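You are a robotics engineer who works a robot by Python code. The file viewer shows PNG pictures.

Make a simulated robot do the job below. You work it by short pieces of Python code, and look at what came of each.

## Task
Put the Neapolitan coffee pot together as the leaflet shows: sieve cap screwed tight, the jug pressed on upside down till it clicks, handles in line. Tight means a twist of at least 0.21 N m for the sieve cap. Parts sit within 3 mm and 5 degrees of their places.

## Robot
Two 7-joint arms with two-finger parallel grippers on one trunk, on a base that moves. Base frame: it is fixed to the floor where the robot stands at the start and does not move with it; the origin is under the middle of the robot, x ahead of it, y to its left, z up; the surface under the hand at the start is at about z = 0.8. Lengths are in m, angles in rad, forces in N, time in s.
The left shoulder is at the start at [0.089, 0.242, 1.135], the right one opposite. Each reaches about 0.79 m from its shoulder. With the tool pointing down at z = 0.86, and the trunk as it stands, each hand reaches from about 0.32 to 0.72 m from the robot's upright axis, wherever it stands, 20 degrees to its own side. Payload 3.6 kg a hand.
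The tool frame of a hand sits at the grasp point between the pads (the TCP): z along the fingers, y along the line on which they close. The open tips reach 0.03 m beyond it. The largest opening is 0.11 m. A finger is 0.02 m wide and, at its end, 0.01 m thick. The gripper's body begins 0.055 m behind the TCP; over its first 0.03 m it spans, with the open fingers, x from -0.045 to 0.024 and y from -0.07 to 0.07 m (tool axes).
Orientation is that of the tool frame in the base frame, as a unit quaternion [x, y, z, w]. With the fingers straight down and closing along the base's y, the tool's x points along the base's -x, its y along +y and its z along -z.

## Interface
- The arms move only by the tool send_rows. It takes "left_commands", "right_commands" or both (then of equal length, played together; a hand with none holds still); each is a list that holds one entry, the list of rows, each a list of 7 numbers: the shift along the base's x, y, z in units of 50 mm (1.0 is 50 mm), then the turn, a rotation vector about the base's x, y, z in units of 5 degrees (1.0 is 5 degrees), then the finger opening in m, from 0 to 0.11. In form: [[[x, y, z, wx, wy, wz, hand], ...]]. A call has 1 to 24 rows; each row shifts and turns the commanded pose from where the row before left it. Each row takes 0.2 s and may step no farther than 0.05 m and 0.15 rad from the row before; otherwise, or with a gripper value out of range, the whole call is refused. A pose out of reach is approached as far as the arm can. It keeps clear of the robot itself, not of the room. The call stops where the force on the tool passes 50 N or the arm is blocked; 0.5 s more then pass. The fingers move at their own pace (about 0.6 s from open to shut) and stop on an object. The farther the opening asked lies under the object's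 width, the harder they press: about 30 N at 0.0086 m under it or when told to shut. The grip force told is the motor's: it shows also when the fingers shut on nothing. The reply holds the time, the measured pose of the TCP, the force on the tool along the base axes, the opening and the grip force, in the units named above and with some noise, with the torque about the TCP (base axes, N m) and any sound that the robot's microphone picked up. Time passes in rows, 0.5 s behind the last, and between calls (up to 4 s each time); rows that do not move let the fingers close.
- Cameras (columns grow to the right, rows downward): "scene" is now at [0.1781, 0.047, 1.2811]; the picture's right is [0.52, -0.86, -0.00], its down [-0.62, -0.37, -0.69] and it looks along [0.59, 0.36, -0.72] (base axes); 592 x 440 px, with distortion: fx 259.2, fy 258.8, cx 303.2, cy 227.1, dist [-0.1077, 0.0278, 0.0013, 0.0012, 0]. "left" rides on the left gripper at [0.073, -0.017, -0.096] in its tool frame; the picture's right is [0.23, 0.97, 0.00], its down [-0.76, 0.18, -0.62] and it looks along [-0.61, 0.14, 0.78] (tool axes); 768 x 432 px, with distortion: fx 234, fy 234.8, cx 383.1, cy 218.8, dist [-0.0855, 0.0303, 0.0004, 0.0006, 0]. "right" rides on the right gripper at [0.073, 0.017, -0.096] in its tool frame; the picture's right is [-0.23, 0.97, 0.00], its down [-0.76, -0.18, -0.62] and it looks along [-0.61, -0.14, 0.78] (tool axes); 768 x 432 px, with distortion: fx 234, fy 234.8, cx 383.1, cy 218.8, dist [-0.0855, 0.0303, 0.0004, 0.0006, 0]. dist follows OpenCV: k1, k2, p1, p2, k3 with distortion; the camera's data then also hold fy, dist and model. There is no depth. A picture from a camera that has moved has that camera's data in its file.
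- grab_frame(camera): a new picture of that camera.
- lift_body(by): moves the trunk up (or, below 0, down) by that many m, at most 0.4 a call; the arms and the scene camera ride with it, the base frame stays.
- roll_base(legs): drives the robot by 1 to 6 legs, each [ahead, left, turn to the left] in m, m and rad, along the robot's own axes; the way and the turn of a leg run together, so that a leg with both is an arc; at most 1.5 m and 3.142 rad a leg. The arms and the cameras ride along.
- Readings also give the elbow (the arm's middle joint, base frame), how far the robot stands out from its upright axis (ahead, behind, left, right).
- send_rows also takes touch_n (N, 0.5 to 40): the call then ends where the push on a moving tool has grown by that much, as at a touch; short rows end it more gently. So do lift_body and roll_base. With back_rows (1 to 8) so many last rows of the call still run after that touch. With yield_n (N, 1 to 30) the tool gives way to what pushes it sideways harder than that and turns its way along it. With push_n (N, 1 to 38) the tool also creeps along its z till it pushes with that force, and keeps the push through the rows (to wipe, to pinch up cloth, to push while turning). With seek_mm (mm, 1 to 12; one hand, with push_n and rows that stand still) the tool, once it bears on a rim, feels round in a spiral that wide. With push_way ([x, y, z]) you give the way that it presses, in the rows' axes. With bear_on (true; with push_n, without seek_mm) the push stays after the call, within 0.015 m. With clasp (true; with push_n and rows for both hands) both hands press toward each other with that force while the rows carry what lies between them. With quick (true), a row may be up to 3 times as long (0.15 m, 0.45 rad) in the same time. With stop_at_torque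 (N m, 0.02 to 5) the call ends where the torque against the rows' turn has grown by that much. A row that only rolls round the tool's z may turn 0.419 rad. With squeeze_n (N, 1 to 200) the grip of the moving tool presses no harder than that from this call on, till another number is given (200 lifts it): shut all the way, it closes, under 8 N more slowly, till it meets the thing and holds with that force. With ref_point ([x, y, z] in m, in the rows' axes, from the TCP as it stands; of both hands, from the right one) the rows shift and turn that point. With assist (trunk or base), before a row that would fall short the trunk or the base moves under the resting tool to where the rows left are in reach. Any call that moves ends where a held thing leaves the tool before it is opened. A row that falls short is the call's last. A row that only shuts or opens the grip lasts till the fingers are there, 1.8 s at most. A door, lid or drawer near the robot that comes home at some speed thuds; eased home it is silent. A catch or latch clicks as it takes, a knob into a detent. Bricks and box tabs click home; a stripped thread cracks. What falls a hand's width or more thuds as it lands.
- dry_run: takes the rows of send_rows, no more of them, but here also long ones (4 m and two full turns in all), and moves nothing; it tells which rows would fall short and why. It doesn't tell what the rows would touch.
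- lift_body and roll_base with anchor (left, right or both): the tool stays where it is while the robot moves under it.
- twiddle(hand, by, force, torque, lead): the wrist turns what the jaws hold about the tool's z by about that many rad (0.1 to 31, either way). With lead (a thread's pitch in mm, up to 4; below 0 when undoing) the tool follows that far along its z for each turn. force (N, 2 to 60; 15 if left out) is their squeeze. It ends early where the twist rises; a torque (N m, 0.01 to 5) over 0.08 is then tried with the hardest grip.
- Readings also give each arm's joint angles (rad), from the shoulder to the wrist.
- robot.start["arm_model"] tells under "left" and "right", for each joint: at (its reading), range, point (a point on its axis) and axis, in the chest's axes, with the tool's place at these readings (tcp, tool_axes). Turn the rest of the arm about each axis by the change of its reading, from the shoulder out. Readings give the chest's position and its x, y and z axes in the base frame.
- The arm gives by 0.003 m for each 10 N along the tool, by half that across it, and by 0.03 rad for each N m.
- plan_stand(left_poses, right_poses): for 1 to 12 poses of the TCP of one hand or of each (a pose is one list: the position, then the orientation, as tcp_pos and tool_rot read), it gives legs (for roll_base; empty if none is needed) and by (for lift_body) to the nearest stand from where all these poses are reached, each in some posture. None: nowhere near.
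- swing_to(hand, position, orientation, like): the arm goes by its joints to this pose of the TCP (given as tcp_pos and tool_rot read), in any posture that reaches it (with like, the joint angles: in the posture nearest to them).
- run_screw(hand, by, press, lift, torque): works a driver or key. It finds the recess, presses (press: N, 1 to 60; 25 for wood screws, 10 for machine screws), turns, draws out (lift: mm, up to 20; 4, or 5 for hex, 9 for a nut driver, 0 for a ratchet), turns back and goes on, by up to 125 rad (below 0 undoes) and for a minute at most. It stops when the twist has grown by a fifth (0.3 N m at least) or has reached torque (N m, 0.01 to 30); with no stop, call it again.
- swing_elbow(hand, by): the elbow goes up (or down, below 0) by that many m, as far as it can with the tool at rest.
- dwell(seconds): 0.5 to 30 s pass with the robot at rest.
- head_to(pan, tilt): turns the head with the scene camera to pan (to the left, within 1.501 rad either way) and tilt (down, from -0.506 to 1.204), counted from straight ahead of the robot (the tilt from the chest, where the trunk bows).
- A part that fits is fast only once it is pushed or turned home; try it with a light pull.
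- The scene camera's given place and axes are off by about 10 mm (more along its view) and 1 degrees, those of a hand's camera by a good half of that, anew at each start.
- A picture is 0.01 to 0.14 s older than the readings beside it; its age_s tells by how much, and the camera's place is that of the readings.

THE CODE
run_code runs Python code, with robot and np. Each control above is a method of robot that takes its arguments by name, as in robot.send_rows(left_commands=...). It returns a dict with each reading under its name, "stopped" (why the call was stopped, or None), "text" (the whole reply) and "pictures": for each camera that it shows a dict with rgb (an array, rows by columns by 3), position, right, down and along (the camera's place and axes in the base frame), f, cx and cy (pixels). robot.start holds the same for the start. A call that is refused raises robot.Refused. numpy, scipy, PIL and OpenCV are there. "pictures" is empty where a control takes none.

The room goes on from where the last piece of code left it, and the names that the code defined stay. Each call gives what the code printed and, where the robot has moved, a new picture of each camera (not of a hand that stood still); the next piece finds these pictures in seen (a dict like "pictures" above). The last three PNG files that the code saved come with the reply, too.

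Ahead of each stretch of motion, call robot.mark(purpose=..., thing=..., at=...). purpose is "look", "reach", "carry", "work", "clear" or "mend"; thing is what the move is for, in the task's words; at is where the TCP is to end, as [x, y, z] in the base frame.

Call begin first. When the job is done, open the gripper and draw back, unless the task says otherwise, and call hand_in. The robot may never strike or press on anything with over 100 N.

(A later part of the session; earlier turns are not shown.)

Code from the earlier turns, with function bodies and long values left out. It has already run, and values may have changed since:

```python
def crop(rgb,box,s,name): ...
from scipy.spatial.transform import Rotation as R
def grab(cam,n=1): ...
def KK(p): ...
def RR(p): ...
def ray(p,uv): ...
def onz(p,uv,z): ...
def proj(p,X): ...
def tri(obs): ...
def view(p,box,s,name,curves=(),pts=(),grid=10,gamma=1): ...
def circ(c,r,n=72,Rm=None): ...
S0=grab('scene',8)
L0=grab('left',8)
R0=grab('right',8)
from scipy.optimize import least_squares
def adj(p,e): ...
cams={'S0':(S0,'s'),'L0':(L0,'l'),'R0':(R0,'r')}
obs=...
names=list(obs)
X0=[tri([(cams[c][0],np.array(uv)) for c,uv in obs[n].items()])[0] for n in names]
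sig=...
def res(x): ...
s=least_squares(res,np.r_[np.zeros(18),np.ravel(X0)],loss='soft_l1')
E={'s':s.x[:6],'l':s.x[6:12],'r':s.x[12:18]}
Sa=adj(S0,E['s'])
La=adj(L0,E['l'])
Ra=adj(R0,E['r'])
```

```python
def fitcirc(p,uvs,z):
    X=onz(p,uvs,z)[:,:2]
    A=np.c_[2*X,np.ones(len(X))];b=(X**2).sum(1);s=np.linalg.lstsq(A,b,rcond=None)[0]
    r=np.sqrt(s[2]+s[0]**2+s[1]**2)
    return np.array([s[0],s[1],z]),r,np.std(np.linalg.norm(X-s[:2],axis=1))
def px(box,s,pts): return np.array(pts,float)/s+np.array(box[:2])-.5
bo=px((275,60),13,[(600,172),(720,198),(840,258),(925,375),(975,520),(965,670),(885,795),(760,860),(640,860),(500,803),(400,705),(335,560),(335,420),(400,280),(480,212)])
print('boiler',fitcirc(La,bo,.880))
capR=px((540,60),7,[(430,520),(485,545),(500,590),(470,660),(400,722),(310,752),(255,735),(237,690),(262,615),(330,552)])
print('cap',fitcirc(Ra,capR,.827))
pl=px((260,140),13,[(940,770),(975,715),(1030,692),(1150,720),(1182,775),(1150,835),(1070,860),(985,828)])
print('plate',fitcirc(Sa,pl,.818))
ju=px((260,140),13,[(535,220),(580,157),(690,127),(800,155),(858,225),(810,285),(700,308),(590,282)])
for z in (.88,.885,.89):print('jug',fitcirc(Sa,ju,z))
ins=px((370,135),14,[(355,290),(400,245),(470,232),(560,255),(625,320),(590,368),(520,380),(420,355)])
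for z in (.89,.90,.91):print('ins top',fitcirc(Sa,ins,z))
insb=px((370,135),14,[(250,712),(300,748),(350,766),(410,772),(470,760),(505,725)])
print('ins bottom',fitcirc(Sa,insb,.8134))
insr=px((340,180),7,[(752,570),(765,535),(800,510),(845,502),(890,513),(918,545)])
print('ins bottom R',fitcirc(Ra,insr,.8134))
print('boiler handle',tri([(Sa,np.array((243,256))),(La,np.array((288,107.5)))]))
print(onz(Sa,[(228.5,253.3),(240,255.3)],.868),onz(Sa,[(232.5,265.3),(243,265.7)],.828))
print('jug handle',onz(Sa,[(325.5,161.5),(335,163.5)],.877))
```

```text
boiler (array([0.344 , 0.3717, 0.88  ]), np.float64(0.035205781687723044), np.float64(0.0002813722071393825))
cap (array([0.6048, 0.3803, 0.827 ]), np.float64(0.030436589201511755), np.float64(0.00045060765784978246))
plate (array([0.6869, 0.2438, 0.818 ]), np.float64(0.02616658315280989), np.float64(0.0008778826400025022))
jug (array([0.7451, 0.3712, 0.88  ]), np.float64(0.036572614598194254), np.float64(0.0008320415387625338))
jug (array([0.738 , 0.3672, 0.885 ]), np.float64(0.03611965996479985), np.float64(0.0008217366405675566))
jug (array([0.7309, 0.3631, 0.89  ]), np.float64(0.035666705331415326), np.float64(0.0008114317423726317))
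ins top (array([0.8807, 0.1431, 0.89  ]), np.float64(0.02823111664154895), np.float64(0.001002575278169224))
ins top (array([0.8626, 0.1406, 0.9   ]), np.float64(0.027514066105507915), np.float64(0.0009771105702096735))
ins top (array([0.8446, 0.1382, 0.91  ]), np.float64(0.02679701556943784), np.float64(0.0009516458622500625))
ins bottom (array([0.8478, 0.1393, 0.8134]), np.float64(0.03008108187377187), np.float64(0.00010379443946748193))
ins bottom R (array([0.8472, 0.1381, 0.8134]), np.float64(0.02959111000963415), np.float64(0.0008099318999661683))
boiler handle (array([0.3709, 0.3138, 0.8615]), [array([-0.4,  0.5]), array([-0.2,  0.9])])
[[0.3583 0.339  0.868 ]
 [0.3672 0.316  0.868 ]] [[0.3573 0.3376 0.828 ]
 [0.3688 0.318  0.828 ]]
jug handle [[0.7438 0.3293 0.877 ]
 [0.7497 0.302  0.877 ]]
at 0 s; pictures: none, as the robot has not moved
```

```python
AM=robot.start['arm_model']
def fk(side,q,full=False):
    m=AM[side];Rm=np.eye(3);t=np.zeros(3);pts=[];axs=[]
    for i in range(7):
        a=np.array(m['axis'][i]);a=a/np.linalg.norm(a);p=np.array(m['point'][i])
        pts.append(Rm@p+t);axs.append(Rm@a)
        Ri=R.from_rotvec(a*(q[i]-m['at'][i])).as_matrix()
        t=t+Rm@(p-Ri@p);Rm=Rm@Ri
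    P=Rm@np.array(m['tcp'])+t;O=Rm@np.array(m['tool_axes']).T
    return (P,O,np.array(pts),np.array(axs)) if full else (P,O)
def Rz(d): return R.from_euler('z',d,degrees=True).as_matrix()
DOWN=np.diag([-1.,1,-1])
def down(yaw): return Rz(yaw)@DOWN
def quat(M): return R.from_matrix(M).as_quat()
def pose(p,M): return [float(x) for x in np.r_[p,quat(M)]]
print(robot.plan_stand(right_poses=[pose([.847,.139,.91],down(25))]))
print(robot.plan_stand(right_poses=[pose([.847,.139,.91],down(25)),pose([.731,.363,.89],down(60)),pose([.343,.371,.91],down(60))],left_poses=[pose([.605,.38,.845],down(115)),pose([.343,.371,.93],down(25))]))
for i in range(3):
    p=robot.grab_frame(camera='right')['pictures']['right'];print(p['position'],p['along'])
print(robot.grab_frame(camera='right').keys())
view(S0,(100,330,420,440),4,'a.png',grid=20)
print(onz(Sa,[(275,427),(300,439),(350,439),(400,439)],.8),onz(Sa,[(275,427),(300,439),(350,439)],.3))
```

```text
{'stopped': None, 'text': 'legs: [[0.3, 0.075, 0.0], [0.0, 0.0, 0.262]]\nby: 0.0', 'legs': [[0.3, 0.075, 0.0], [0.0, 0.0, 0.262]], 'by': 0.0, 'pictures': {}}
{'stopped': None, 'text': 'legs: [[0.3, 0.0, 0.0], [0.0, 0.0, 1.047]]\nby: 0.0', 'legs': [[0.3, 0.0, 0.0], [0.0, 0.0, 1.047]], 'by': 0.0, 'pictures': {}}
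[0.3722 0.0592 1.2053] [ 0.6074 -0.1425 -0.7816]
[0.3722 0.0592 1.2053] [ 0.6074 -0.1425 -0.7816]
[0.3722 0.0592 1.2053] [ 0.6074 -0.1425 -0.7816]
dict_keys(['stopped', 'text', 'taken', 'pictures'])
[[ 0.1762  0.0969  0.8   ]
 [ 0.1839  0.0563  0.8   ]
 [ 0.2236 -0.0076  0.8   ]
 [ 0.2626 -0.073   0.8   ]] [[ 0.1814  0.1479  0.3   ]
 [ 0.1971  0.0653  0.3   ]
 [ 0.2779 -0.0647  0.3   ]]
at 0 s; pictures: scene, a.png
```

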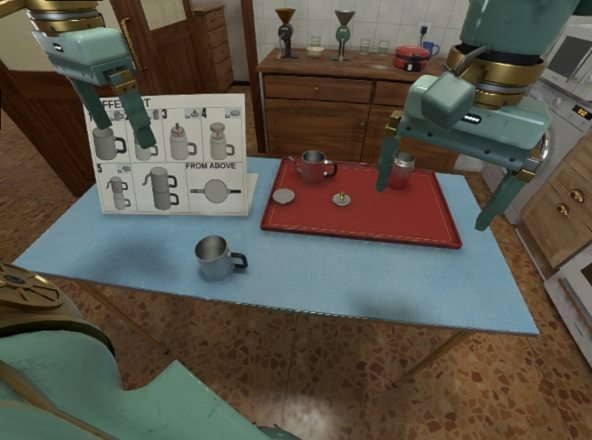

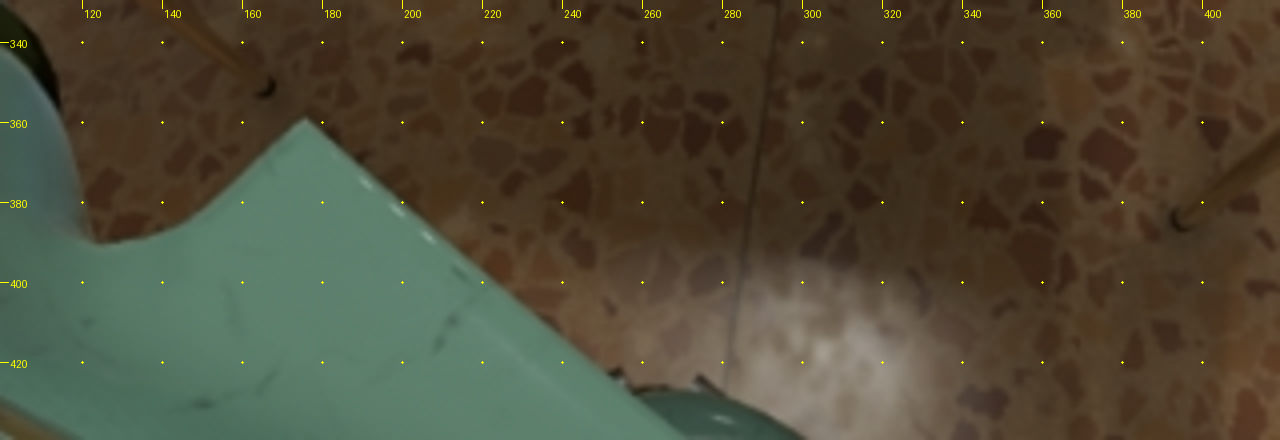

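```python
last=robot.start
def cur(side,r=None):
    r=r or last
    return np.array(r[side+'_tcp_pos']),R.from_quat(r[side+'_tool_rot']).as_matrix()
def mkrows(p0,M0,wps):
    rows=[]
    for p,M,g in wps:
        w=R.from_matrix(M@M0.T).as_rotvec()
        rows.append([float(x) for x in np.r_[(np.array(p)-p0)/.05,np.degrees(w)/5,g]])
        p0,M0=np.array(p),M
    return rows
def dry(stand=None,**kw):
    a={}
    for side,wps in kw.items():
        if stand is not None:
            T=Rz(-stand[2]);o=np.array([stand[0],stand[1],0])
            wps=[(T@(np.array(p)-o),T@M,g) for p,M,g in wps]
        a[side+'_commands']=[mkrows(*cur(side),wps)]
    try:
        r=robot.dry_run(**a);print(r['text']);return r
    except robot.Refused as e: print('refused',e)
st=(.144,.033,42.6)
B=np.array([.343,.371,0]);I=np.array([.847,.139,0]);PL=np.array([.685,.243,0]);C=np.array([.605,.380,0]);J=np.array([.731,.363,0])
Z=lambda z:np.array([0,0,z])
g=.09
r=dry(st,right=[(I+Z(.98),down(35),g),(I+Z(.915),down(35),g),(I+Z(1.02),down(35),g),(B+Z(1.02),down(70),g),(B+Z(.915),down(70),g),(B+Z(.97),down(70),g),
 (PL+Z(.93),down(45),g),(PL+Z(.86),down(45),g),(PL+Z(.96),down(45),g),(B+Z(.98),down(70),g),(B+Z(.92),down(70),g),(B+Z(.98),down(70),g),(J+Z(.96),down(65),g),(J+Z(.88),down(65),g)])
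print(r.keys())
r=dry(st,left=[(B+Z(1.1),down(90),g),(C+Z(.95),down(115),g),(C+Z(.845),down(115),g),(C+Z(.97),down(115),g),(B+Z(.97),down(115),g),(B+Z(.93),down(115),g),(B+Z(.93),down(25),g),(B+Z(.93),down(-65),g),(B+Z(.93),down(-155),g)])
```

```text
right hand would fall short: row 1, 2, 3, 4, 13, 14 (row 1: joint 7 at its end (1 is at the shoulder); short by 0.072 m and 0.017 rad; another posture of the arm reaches the last pose; with assist the robot looks for a place from which the rows are in reach)
dict_keys(['stopped', 'text', 'right hand would fall short', 'pictures'])
left hand would fall short: row 2, 3, 4, 5, 6, 7, 8, 9 (row 2: joint 2, 7 at its end (1 is at the shoulder); short by 0.286 m and 0.401 rad; another posture of the arm reaches the last pose; with assist the robot looks for a place from which the rows are in reach)
at 0 s; pictures: scene
```

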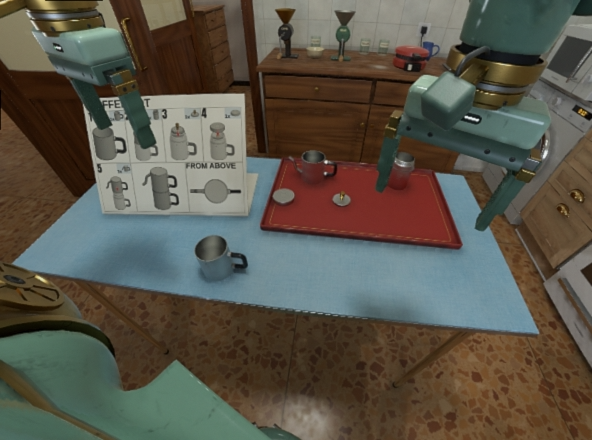

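```python
CH0=np.array([0.0695,0.0009,1.1394]);CA0=np.array(robot.start['chest axes']).T
def chest(stand):
    T=Rz(stand[2]);return np.array([stand[0],stand[1],0])+T@CH0+(Z(stand[3]) if len(stand)>3 else 0),T@CA0
def chest_now(r=None):
    r=r or last
    return np.array(r['chest position']),np.array(r['chest axes']).T
def ik(side,p,M,q0,ch,it=60,null=0.0):
    cp,ca=ch;pt=ca.T@(np.array(p)-cp);Mt=ca.T@M
    lo,hi=np.array(AM[side]['range']).T;q=np.array(q0,float)
    for k in range(it):
        P,O,pts,ax=fk(side,q,True)
        e=np.r_[pt-P,.2*R.from_matrix(Mt@O.T).as_rotvec()]
        if np.linalg.norm(e)<2e-4 and k>0:break
        Jm=np.r_[np.cross(ax,P-pts).T,.2*ax.T]
        act=np.ones(7)
        for _ in range(3):
            Ja=Jm*act;Ji=Ja.T@np.linalg.inv(Ja@Ja.T+1e-4*np.eye(6));dq=Ji@e
            if null and k<2:
                x=(q-(lo+hi)/2)/((hi-lo)/2);dq+=(np.diag(act)-Ji@Ja)@(-null*x**3)
            bad=((q<=lo+1e-6)&(dq<0))|((q>=hi-1e-6)&(dq>0))
            if not bad.any():break
            act[bad]=0
        m=np.abs(dq).max()
        if m>.3:dq*=.3/m
        q=np.clip(q+dq,lo,hi)
    P,O,pts,ax=fk(side,q,True)
    return q,np.linalg.norm(np.r_[pt-P,.2*R.from_matrix(Mt@O.T).as_rotvec()]),cp+ca@pts[3]
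def sim(side,p0,M0,q0,wps,ch,null=.1,verbose=True):
    q=np.array(q0);out=[]
    for p,M,*_ in wps:
        w=R.from_matrix(M@M0.T).as_rotvec();n=int(max(np.linalg.norm(p-p0)/.03,np.linalg.norm(w)/.15))+1;em=0
        for i in range(1,n+1):
            q,e,el=ik(side,p0+(p-p0)*i/n,R.from_rotvec(w*i/n).as_matrix()@M0,q,ch,it=15,null=null);em=max(em,e)
        p0,M0=p,M;out.append((q,em,e,el))
        if verbose:print(np.round(p,3),'q',np.round(q,2),'err %.3f %.3f'%(em,e),'elbow',np.round(el,2))
    return out
def after(stand,side):
    p,M=cur(side,robot.start);return np.array([stand[0],stand[1],0])+Rz(stand[2])@p,Rz(stand[2])@M
for side in('left','right'):
    P,O,pts,ax=fk(side,AM[side]['at'],True);print(np.linalg.norm(pts[3]-pts[1]),np.linalg.norm(pts[5]-pts[3]),np.linalg.norm(P-pts[5]))
ch=chest(st)
o=sim('right',*after(st,'right'),AM['right']['at'],[(I+Z(.98),down(-20),g),(I+Z(.915),down(-20),g),(I+Z(1.02),down(-20),g),(B+Z(1.02),down(20),g),(B+Z(.915),down(20),g),(B+Z(.97),down(20),g),
 (PL+Z(.93),down(0),g),(PL+Z(.86),down(0),g),(PL+Z(.96),down(0),g),(B+Z(.98),down(20),g),(B+Z(.92),down(20),g),(B+Z(.98),down(20),g),(J+Z(.96),down(-25),g),(J+Z(.88),down(-25),g)],ch)
print()
o=sim('left',*after(st,'left'),AM['left']['at'],[(B+Z(1.1),down(25),g),(C+Z(.95),down(-30),g),(C+Z(.845),down(-30),g),(C+Z(.97),down(-30),g),(B+Z(.97),down(25),g),(B+Z(.93),down(25),g),(B+Z(.93),down(-65),g),(B+Z(.93),down(-155),g)],ch)
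```

```text
0.3133448739009464 0.28955707554815513 0.19001728868710868
0.3133933311351727 0.2894139077515108 0.190017315000502
[0.847 0.139 0.98 ] q [ 2.05  0.86 -1.95  1.22 -1.9   1.79 -2.29] err 0.000 0.000 elbow [ 0.68 -0.1   1.19]
[0.847 0.139 0.915] q [ 1.9   0.87 -1.91  1.22 -1.9   1.65 -2.22] err 0.000 0.000 elbow [ 0.68 -0.1   1.16]
[0.847 0.139 1.02 ] q [ 2.11  0.85 -1.93  1.19 -1.94  1.91 -2.36] err 0.000 0.000 elbow [ 0.68 -0.1   1.2 ]
[0.343 0.371 1.02 ] q [ 2.11 -0.12 -1.66  1.59 -1.76  1.73 -1.61] err 0.000 0.000 elbow [0.54 0.16 1.24]
[0.343 0.371 0.915] q [ 1.94 -0.15 -1.82  1.61 -1.86  1.53 -1.47] err 0.000 0.000 elbow [0.54 0.18 1.18]
[0.343 0.371 0.97 ] q [ 2.05 -0.14 -1.75  1.62 -1.78  1.61 -1.53] err 0.000 0.000 elbow [0.54 0.17 1.22]
[0.685 0.243 0.93 ] q [ 2.01  0.67 -1.97  1.64 -1.85  1.57 -1.96] err 0.000 0.000 elbow [ 0.68 -0.04  1.19]
[0.685 0.243 0.86 ] q [ 1.85  0.65 -1.97  1.6  -1.93  1.45 -1.9 ] err 0.000 0.000 elbow [ 0.68 -0.03  1.15]
[0.685 0.243 0.96 ] q [ 2.04  0.68 -1.92  1.64 -1.87  1.66 -2.  ] err 0.000 0.000 elbow [ 0.68 -0.04  1.2 ]
[0.343 0.371 0.98 ] q [ 2.05 -0.13 -1.72  1.61 -1.79  1.65 -1.55] err 0.000 0.000 elbow [0.54 0.17 1.22]
[0.343 0.371 0.92 ] q [ 1.94 -0.15 -1.81  1.62 -1.85  1.54 -1.48] err 0.000 0.000 elbow [0.54 0.17 1.18]
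[0.343 0.371 0.98 ] q [ 2.06 -0.13 -1.73  1.61 -1.77  1.63 -1.54] err 0.000 0.000 elbow [0.54 0.17 1.22]
[0.731 0.363 0.96 ] q [ 1.93  0.22 -1.94  0.82 -1.75  1.73 -1.94] err 0.000 0.000 elbow [0.63 0.09 1.18]
[0.731 0.363 0.88 ] q [ 1.78  0.2  -1.91  0.78 -1.79  1.6  -1.89] err 0.000 0.000 elbow [0.63 0.1  1.13]

[0.343 0.371 1.1  ] q [-0.59  2.57  1.25  2.1   2.71 -1.66  1.55] err 0.000 0.000 elbow [0.09 0.52 1.32]
[0.605 0.38  0.95 ] q [-1.15  2.57  1.3   1.82  1.99 -1.06  0.22] err 0.156 0.156 elbow [0.15 0.56 1.19]
[0.605 0.38  0.845] q [-1.15  2.57  1.08  1.82  1.91 -0.79  0.08] err 0.181 0.181 elbow [0.14 0.56 1.18]
[0.605 0.38  0.97 ] q [-1.15  2.57  1.35  1.87  1.91 -1.12  0.36] err 0.174 0.154 elbow [0.15 0.56 1.19]
[0.343 0.371 0.97 ] q [-1.04  2.54  1.31  2.24  2.23 -1.61  1.75] err 0.133 0.000 elbow [0.13 0.56 1.22]
[0.343 0.371 0.93 ] q [-1.07  2.57  1.2   2.24  2.08 -1.49  1.73] err 0.000 0.000 elbow [0.14 0.56 1.21]
[0.343 0.371 0.93 ] q [-1.08  2.57  1.2   2.24  2.08 -1.49  0.16] err 0.000 0.000 elbow [0.14 0.56 1.21]
[0.343 0.371 0.93 ] q [-1.08  2.57  1.2   2.24  2.08 -1.49 -1.41] err 0.000 0.000 elbow [0.14 0.56 1.21]
at 0 s; pictures: none, as the robot has not moved
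```

```python
rng=np.random.default_rng(0)
def allik(side,p,M,ch,n=40):
    lo,hi=np.array(AM[side]['range']).T;out=[]
    for i in range(n):
        q0=rng.uniform(lo,hi);q0[:4]=np.array([1.2,.6,-1.2,1.5])+rng.normal(0,.5,4)
        q,e,el=ik(side,p,M,np.clip(q0,lo,hi),ch,it=50)
        if e<1e-3: out.append((min((q-lo).min(),(hi-q).min()),q,el))
    out.sort(key=lambda a:-a[0]);return out
def show(o,k=3):
    for sg in(1,-1):
        for m,q,el in [a for a in o if np.sign(a[1][5])==sg][:k]:print('  %.2f'%m,np.round(q,2),np.round(el,2))
def tool(z,x):
    z=np.array(z,float);z/=np.linalg.norm(z);x=np.array(x,float);x-=z*(x@z);x/=np.linalg.norm(x);return np.c_[x,np.cross(z,x),z]
def dirv(d):return np.array([np.cos(np.radians(d)),np.sin(np.radians(d)),0])
st=(.145,.035,40);ch=chest(st)
print('left cap');show(allik('left',C+Z(.845),down(110),ch))
print('left boiler');show(allik('left',B+Z(.93),down(80),ch))
print('right jug');show(allik('right',J+Z(.875),down(-26),ch))
hb=dirv(-64)
for nm,x in(('cam down',-Z(1)),('cam up',Z(1))):
    print('right handle',nm);show(allik('right',B+.075*hb+Z(.865),tool(-hb-Z(1),x),ch))
```

```text
left cap
  0.33 [ 1.55 -0.08 -1.56  0.89 -2.3   1.76 -1.49] [0.32 0.43 1.07]
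  0.32 [ 1.6  -0.08 -1.66  0.9  -2.16  1.69 -1.45] [0.32 0.43 1.08]
  0.31 [ 1.67 -0.09 -1.8   0.89 -1.98  1.6  -1.41] [0.33 0.43 1.1 ]
  0.26 [ 1.8  -0.14 -2.1   0.89  2.35 -1.41  2.57] [0.34 0.42 1.13]
  0.22 [ 1.47 -0.08 -1.38  0.89  1.81 -1.88  2.78] [0.32 0.43 1.05]
  0.22 [ 1.46 -0.09 -1.35  0.9   1.79 -1.9   2.78] [0.32 0.43 1.05]
left boiler
  0.22 [ 1.54  0.68 -1.39  2.29 -2.41  2.12 -1.58] [0.14 0.57 1.08]
  0.22 [ 1.77  0.69 -1.64  2.29 -2.19  1.84 -1.42] [0.14 0.58 1.14]
  0.22 [ 1.47  0.67 -1.31  2.29 -2.49  2.22 -1.65] [0.14 0.57 1.07]
  0.22 [ 2.33  0.51 -2.23  2.29  2.06 -1.17  2.58] [0.16 0.54 1.27]
  0.22 [ 2.38  0.47 -2.29  2.29  2.07 -1.1   2.55] [0.17 0.53 1.29]
  0.12 [ 1.78  0.69 -1.65  2.29  2.11 -1.83  2.88] [0.14 0.58 1.14]
right jug
  0.52 [ 1.64  0.12 -1.56  0.65 -2.19  1.77 -2.  ] [0.61 0.1  1.1 ]
  0.52 [ 1.67  0.11 -1.65  0.65 -2.09  1.73 -1.98] [0.61 0.1  1.1 ]
  0.51 [ 1.69  0.11 -1.71  0.65 -2.02  1.7  -1.97] [0.61 0.1  1.11]
  0.50 [ 1.75  0.1  -1.92  0.65  2.33 -1.61  2.16] [0.61 0.11 1.12]
  0.50 [ 1.75  0.09 -1.93  0.65  2.33 -1.61  2.16] [0.61 0.11 1.12]
  0.50 [ 1.53  0.09 -1.21  0.65  1.79 -1.93  2.29] [0.6  0.1  1.07]
right handle cam down
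  0.07 [ 2.17  0.   -2.48  2.24  2.79  0.64 -1.14] [0.58 0.11 1.24]
  0.02 [ 1.2   0.49 -1.54  2.24 -2.75  1.13 -2.98] [ 0.63 -0.03  0.98]
  0.02 [ 0.86  0.43 -1.21  2.24 -2.84  1.4   2.93] [ 0.58 -0.05  0.91]
  0.27 [ 1.82  0.32 -2.15  2.24  0.58 -0.71  1.43] [0.65 0.05 1.14]
  0.27 [ 1.76  0.36 -2.09  2.24  0.65 -0.75  1.32] [0.65 0.04 1.12]
  0.27 [ 1.53  0.45 -1.86  2.24  0.85 -0.9   1.04] [0.66 0.01 1.06]
right handle cam up
  0.12 [ 0.13 -0.22 -0.53  2.24  2.74  2.16 -1.46] [ 0.32 -0.02  0.83]
  0.12 [ 1.33  0.48 -1.67  2.24 -2.74  1.04  0.32] [ 0.64 -0.02  1.01]
  0.12 [ 1.31  0.49 -1.65  2.24 -2.74  1.05  0.29] [ 0.64 -0.02  1.01]
  0.27 [ 1.51  0.45 -1.85  2.24  0.86 -0.91 -2.12] [0.65 0.   1.05]
  0.27 [ 1.04  0.47 -1.39  2.24  1.05 -1.25 -2.46] [ 0.61 -0.04  0.95]
  0.27 [ 0.8   0.41 -1.16  2.24  1.11 -1.44 -2.59] [ 0.57 -0.05  0.9 ]
at 0 s; pictures: none, as the robot has not moved
```

```python
def pitchtool(az,pitch,camup=True):
    z=dirv(az)*np.cos(np.radians(pitch))-Z(np.sin(np.radians(pitch)))
    x=dirv(az)*np.sin(np.radians(pitch))+Z(np.cos(np.radians(pitch)))
    return tool(z,x if camup else -x)
for st in [(.145,.035,40),(.17,-.01,45)]:
  ch=chest(st);print(st)
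  for pit,cu in((15,True),(25,True),(45,False),(55,False),(62,False)):
    M=pitchtool(116,pit,cu);p=B+.063*hb+Z(.855)-M[:,2]*.018
    print(pit,cu);show(allik('right',p,M,ch,30),2)
    y0=-64 if cu else (116)
    dry(st,right=[(B+Z(1.0),down(20),g),(B+Z(.98)+.04*hb,down(y0 if cu else 90),g),(p-M[:,2]*.04,M,g),(p,M,g)])
```

```text
(0.145, 0.035, 40)
15 True
  0.35 [ 0.49  0.57 -1.06  2.17 -2.46  0.56 -0.43] [ 0.53 -0.14  0.88]
  0.35 [ 0.21  0.37 -0.73  2.17 -2.4   0.88 -0.89] [ 0.45 -0.15  0.84]
  0.35 [ 1.43  0.56 -2.11  2.17 -0.69 -0.56 -1.12] [ 0.66 -0.04  1.03]
  0.35 [ 1.3   0.61 -1.95  2.17 -0.56 -0.45 -1.38] [ 0.65 -0.06  1.  ]
every row is in reach
25 True
  0.22 [ 1.56  0.51 -2.13  2.23  2.64  0.6   1.42] [ 0.66 -0.01  1.06]
  0.21 [ 0.43  0.45 -0.92  2.23 -2.65  0.99 -0.52] [ 0.51 -0.13  0.86]
  0.29 [ 1.38  0.58 -1.94  2.23  0.05 -0.55 -1.81] [ 0.66 -0.04  1.02]
  0.29 [ 1.31  0.6  -1.85  2.23  0.16 -0.55 -1.96] [ 0.65 -0.06  1.01]
every row is in reach
45 False
  0.06 [ 1.23  0.49 -1.56  2.25 -2.75  1.12 -2.95] [ 0.64 -0.03  0.99]
  0.03 [ 0.19 -0.14 -0.57  2.25  2.83  2.11  1.82] [ 0.35 -0.03  0.83]
  0.27 [ 1.43  0.47 -1.76  2.25  0.92 -0.98  0.94] [ 0.65 -0.01  1.03]
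  0.27 [ 1.27  0.49 -1.61  2.25  0.99 -1.09  0.83] [ 0.64 -0.02  1.  ]
every row is in reach
55 False
  0.27 [ 0.33 -0.13 -0.67  2.2   2.6   2.38  1.79] [ 0.38 -0.01  0.83]
  0.18 [ 0.37 -0.08 -0.71  2.2   2.68  2.33  1.9 ] [ 0.4  -0.01  0.84]
  0.31 [ 1.37  0.39 -1.61  2.2   1.22 -1.29  0.91] [0.64 0.01 1.02]
  0.31 [ 1.39  0.39 -1.63  2.2   1.21 -1.27  0.91] [0.64 0.02 1.03]
every row is in reach
62 False
  0.16 [ 2.33 -0.14 -2.4   2.15 -2.63  0.36 -1.57] [0.53 0.13 1.28]
  0.13 [ 1.56  0.31 -1.73  2.15 -2.49  1.28 -2.87] [0.64 0.05 1.07]
  0.36 [ 1.25  0.31 -1.45  2.15  1.4  -1.61  0.91] [0.62 0.03 0.99]
  0.36 [ 1.33  0.32 -1.52  2.15  1.39 -1.52  0.93] [0.63 0.03 1.01]
every row is in reach
(0.17, -0.01, 45)
15 True
  0.39 [ 1.25  0.55 -1.88  2.13  2.46  0.55  1.39] [ 0.67 -0.05  0.99]
  0.39 [ 1.51  0.43 -2.17  2.13  2.18  0.75  1.75] [0.68 0.   1.04]
  0.39 [ 0.9   0.58 -1.51  2.13  0.09 -0.45 -2.24] [ 0.63 -0.1   0.93]
  0.39 [ 0.76  0.57 -1.36  2.13  0.33 -0.46 -2.55] [ 0.61 -0.11  0.9 ]
every row is in reach
25 True
  0.20 [ 1.81  0.24 -2.37  2.18  2.39  0.87  1.84] [0.66 0.06 1.13]
  0.17 [ 1.83  0.22 -2.39  2.18  2.37  0.89  1.87] [0.66 0.07 1.13]
  0.33 [ 1.27  0.53 -1.81  2.18  0.17 -0.67 -1.89] [ 0.67 -0.04  1.  ]
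  0.33 [ 0.98  0.55 -1.5   2.18  0.47 -0.71 -2.36] [ 0.64 -0.07  0.94]
right hand would fall short: row 3 (row 3: joint 5 at its end (1 is at the shoulder); short by 0.019 m and 0.192 rad; another posture of the arm reaches the last pose; with assist the robot looks for a place from which the rows are in reach)
45 False
  0.05 [ 1.49  0.39 -1.81  2.18 -2.81  0.99 -2.54] [0.67 0.02 1.05]
  0.05 [ 1.51  0.38 -1.82  2.18 -2.81  0.98 -2.53] [0.67 0.02 1.05]
  0.33 [ 0.59  0.2  -0.95  2.18  1.06 -1.68  0.5 ] [ 0.53 -0.05  0.86]
  0.33 [ 0.36 -0.   -0.74  2.18  1.04 -1.89  0.31] [ 0.44 -0.05  0.83]
every row is in reach
55 False
  0.30 [ 1.95  0.15 -2.13  2.12 -2.56  0.76 -2.16] [0.64 0.09 1.18]
  0.26 [ 2.04  0.09 -2.21  2.12 -2.6   0.67 -1.98] [0.62 0.1  1.2 ]
  0.39 [ 0.97  0.26 -1.23  2.12  1.24 -1.7   0.83] [0.6  0.   0.92]
  0.39 [ 1.21  0.32 -1.45  2.12  1.22 -1.47  0.93] [0.64 0.02 0.98]
every row is in reach
62 False
  0.33 [ 1.69  0.22 -1.84  2.07 -2.43  1.15 -2.67] [0.65 0.07 1.11]
  0.25 [ 0.55 -0.1  -0.82  2.07  2.61  2.41  2.06] [0.46 0.01 0.85]
  0.45 [ 1.2   0.24 -1.39  2.07  1.38 -1.69  0.97] [0.62 0.04 0.97]
  0.45 [ 1.07  0.21 -1.28  2.07  1.38 -1.83  0.94] [0.6  0.03 0.94]
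every row is in reach
at 0 s; pictures: scene
```

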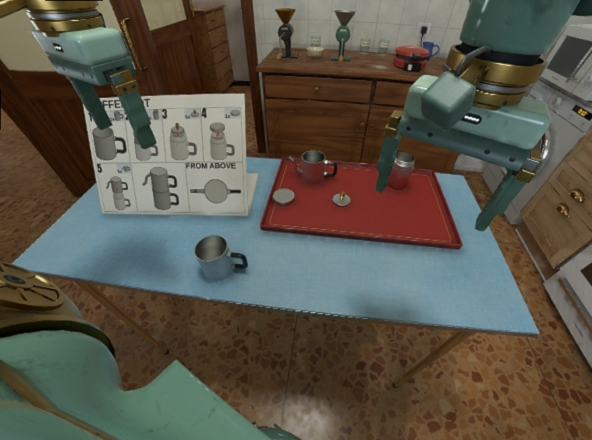

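```python
print('legs',onz(Sa,[(165,351),(394,385)],0))
st=(.158,.032,42);th=np.radians(st[2])
d=Rz(-st[2]/2)@np.array([st[0],st[1],0])/np.sinc(th/2/np.pi)
robot.mark(purpose='reach',thing='insert (filter tube) of the coffee pot',at=[.847,.139,.91])
r=robot.roll_base(legs=[[float(d[0]),float(d[1]),float(th)]]);print(r['text'])
robot.mark(purpose='look',thing='coffee pot parts',at=list(map(float,r['right_tcp_pos'])))
last=robot.head_to(pan=-0.08,tilt=0.85);print(last['text'])
```

```text
legs [[ 0.1345  0.8012  0.    ]
 [ 0.5924 -0.1798  0.    ]]
t: 2.8
left_tcp_pos: [0.0893, 0.5862, 1.1423]
left_tool_rot: [-0.365, 0.931, 0.0, -0.002]
left_force: [0.5, -0.4, 0.2]
left_torque: [-0.01, 0.0, -0.03]
left_opening: 0.1101
left_gripper_force: 0.0
left_joint angles: [0.564, 2.386, -0.288, 2.009, 2.861, -1.721, 0.632]
left_elbow: [-0.1294, 0.3977, 1.3506]
right_tcp_pos: [0.4558, 0.3643, 1.1121]
right_tool_rot: [-0.364, 0.931, -0.001, -0.001]
right_force: [-0.1, -0.8, -0.6]
right_torque: [0.04, -0.02, 0.01]
right_opening: 0.1101
right_gripper_force: 0.0
right_joint angles: [2.306, 0.075, -1.698, 1.482, -1.627, 1.876, -2.375]
right_elbow: [0.5815, 0.1028, 1.296]
trunk travel left (down, up): [-0.252, 0.511]
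robot x, y, heading: [0.1585, 0.0345, 0.746]
stands out: [0.503, 0.289, 0.532, 0.304]
chest position: [0.2086, 0.0815, 1.1395]
chest axes: [[0.7208, 0.6653, -0.1944], [-0.6783, 0.7348, -0.0002], [0.1427, 0.132, 0.9809]]
head pan, tilt: [0.543, 0.81]
t: 4.2
left_tcp_pos: [0.0892, 0.586, 1.1424]
left_tool_rot: [-0.365, 0.931, 0.0, -0.001]
left_force: [0.5, -0.2, -1.0]
left_torque: [-0.02, -0.02, -0.04]
left_opening: 0.1101
left_gripper_force: 0.0
left_joint angles: [0.564, 2.386, -0.288, 2.009, 2.861, -1.721, 0.632]
left_elbow: [-0.1294, 0.3977, 1.3506]
right_tcp_pos: [0.4557, 0.364, 1.1122]
right_tool_rot: [-0.364, 0.931, -0.001, -0.001]
right_force: [-0.7, -0.1, 0.3]
right_torque: [-0.01, 0.01, -0.05]
right_opening: 0.1101
right_gripper_force: 0.1
right_joint angles: [2.306, 0.075, -1.698, 1.482, -1.627, 1.876, -2.375]
right_elbow: [0.584, 0.104, 1.2935]
trunk travel left (down, up): [-0.252, 0.511]
robot x, y, heading: [0.1584, 0.0344, 0.746]
stands out: [0.503, 0.289, 0.532, 0.304]
chest position: [0.2084, 0.0812, 1.1395]
chest axes: [[0.721, 0.6651, -0.1942], [-0.6781, 0.735, -0.0002], [0.1426, 0.1318, 0.981]]
head pan, tilt: [-0.08, 0.85]
at 4 s; pictures: scene, right, left
```

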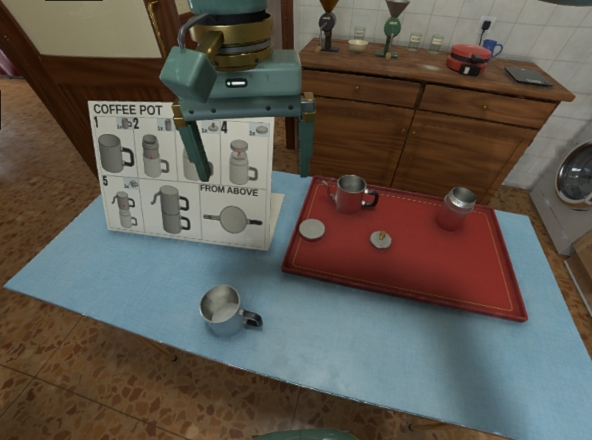

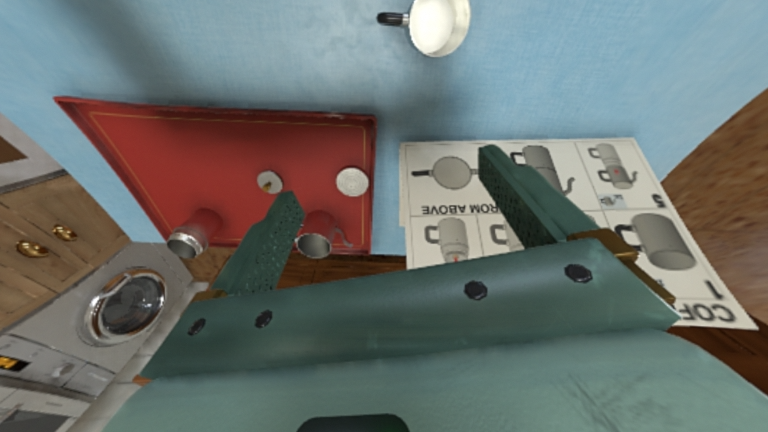

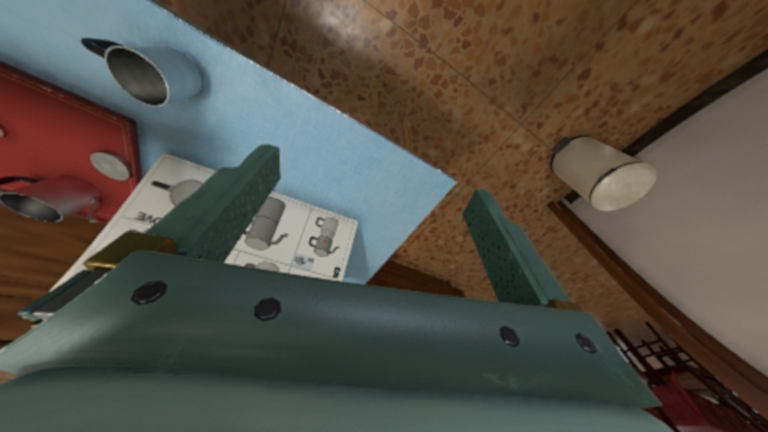

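```python
S1=grab('scene',8);L1=grab('left',8);R1=grab('right',8)
view(S1,(85,95,285,255),6,'a.png',grid=20)
view(S1,(275,165,535,330),6,'b.png',gamma=.8,grid=20)
view(R1,(150,100,410,270),6,'c.png',gamma=.8,grid=20)
```

```text
at 4 s; pictures: a.png, b.png, c.png
```

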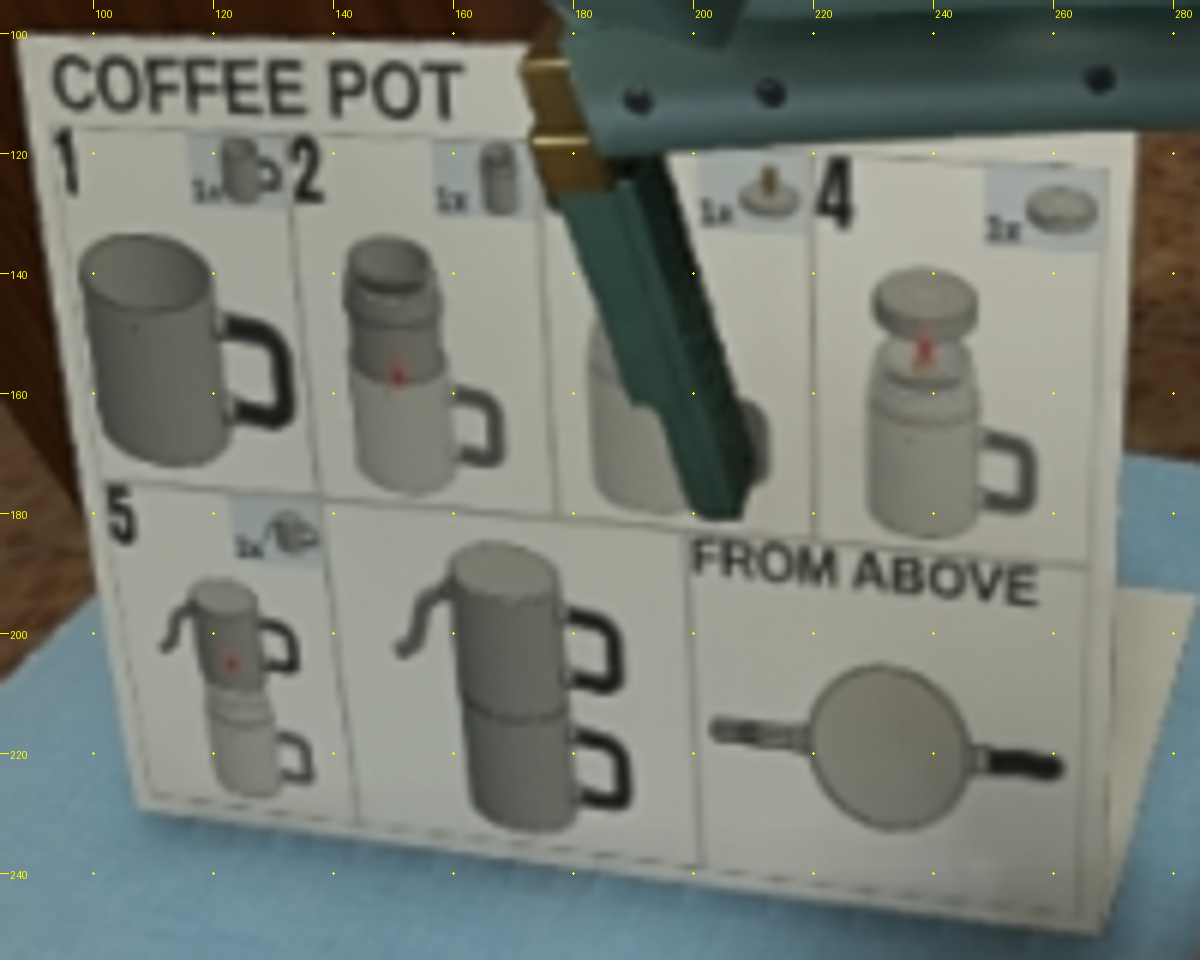

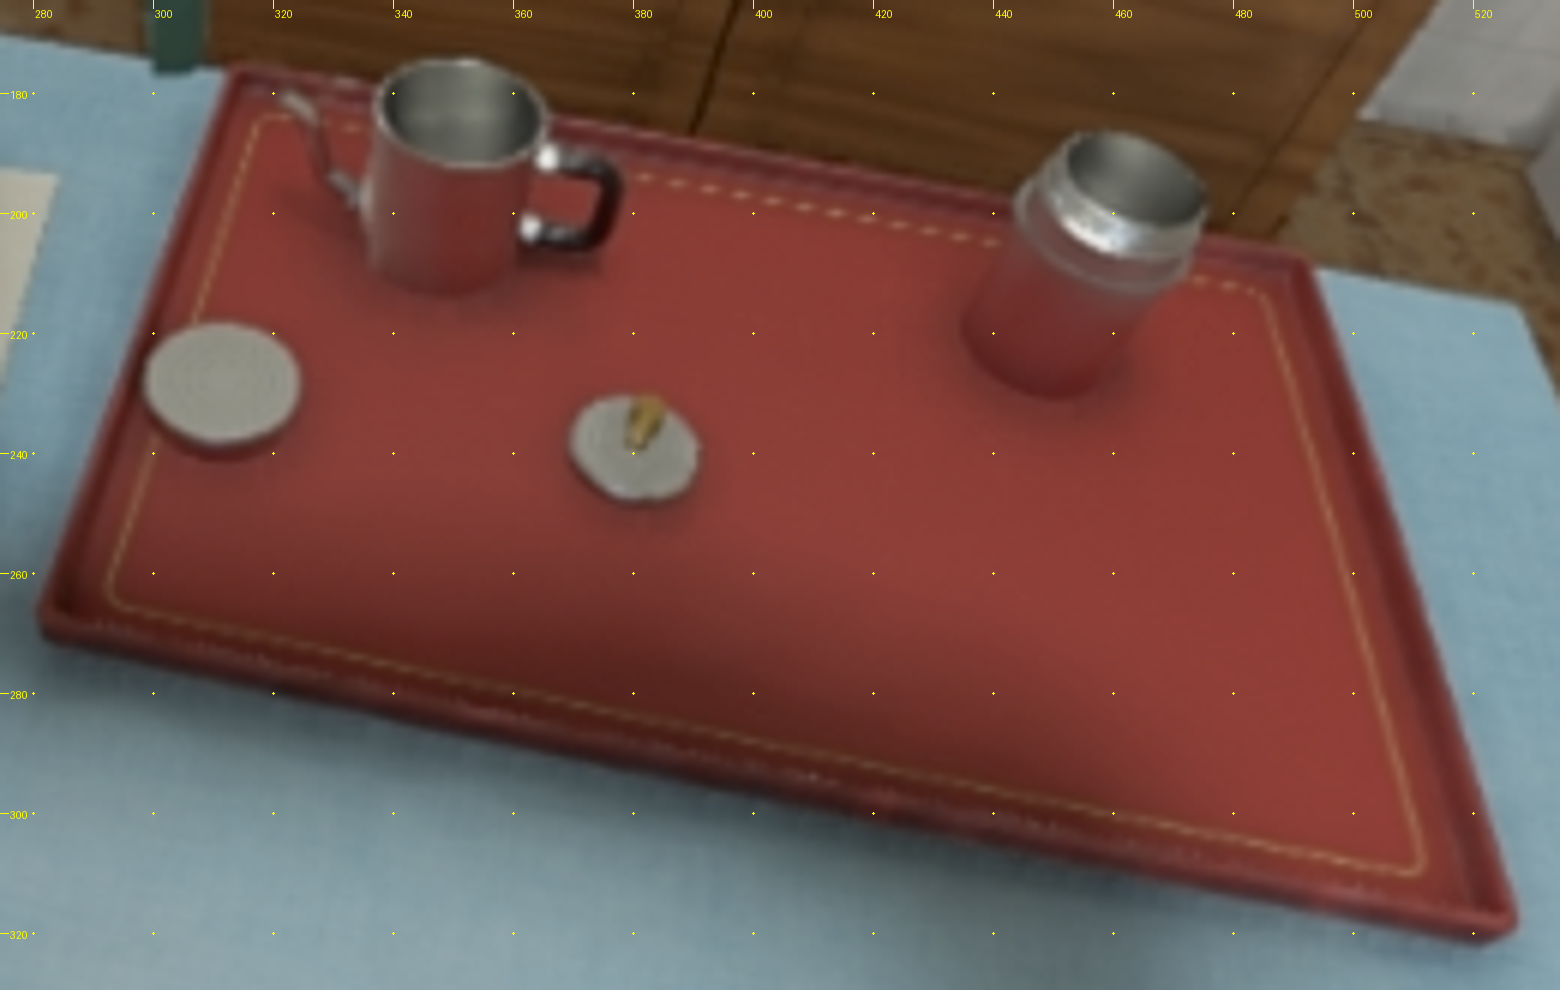

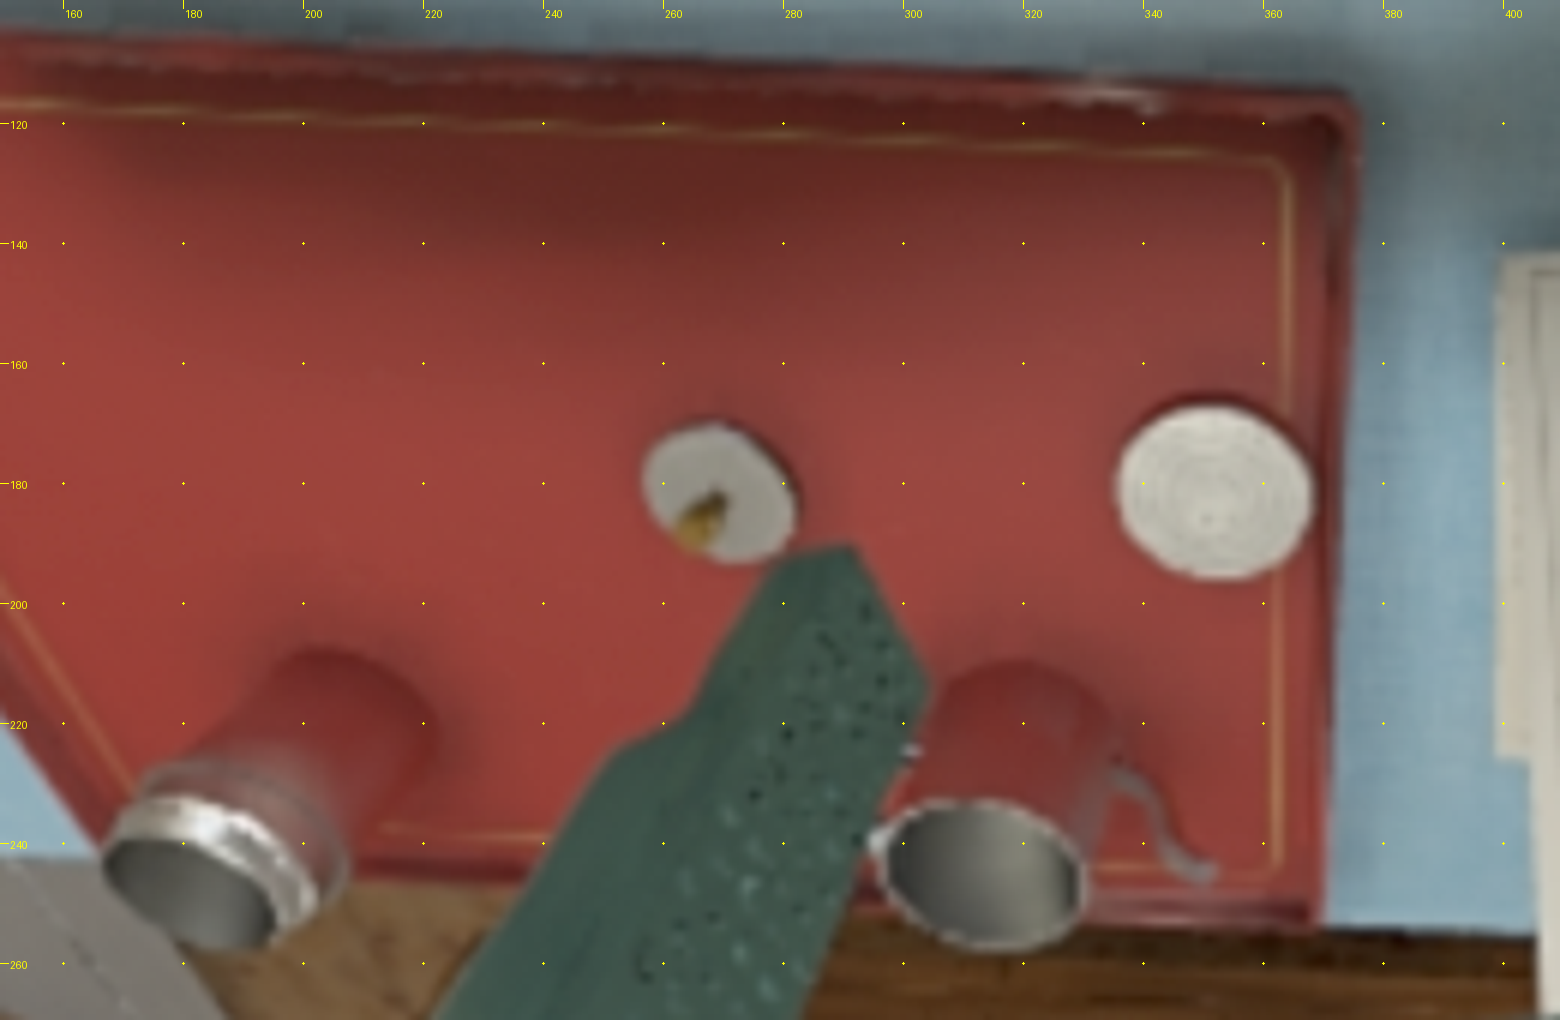

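```python
view(L1,(0,20,220,230),6,'a.png',gamma=.8,grid=20)
view(R1,(365,0,485,70),11,'b.png')
view(S1,(425,175,490,240),16,'c.png',gamma=.7)
```

```text
at 4 s; pictures: a.png, b.png, c.png
```

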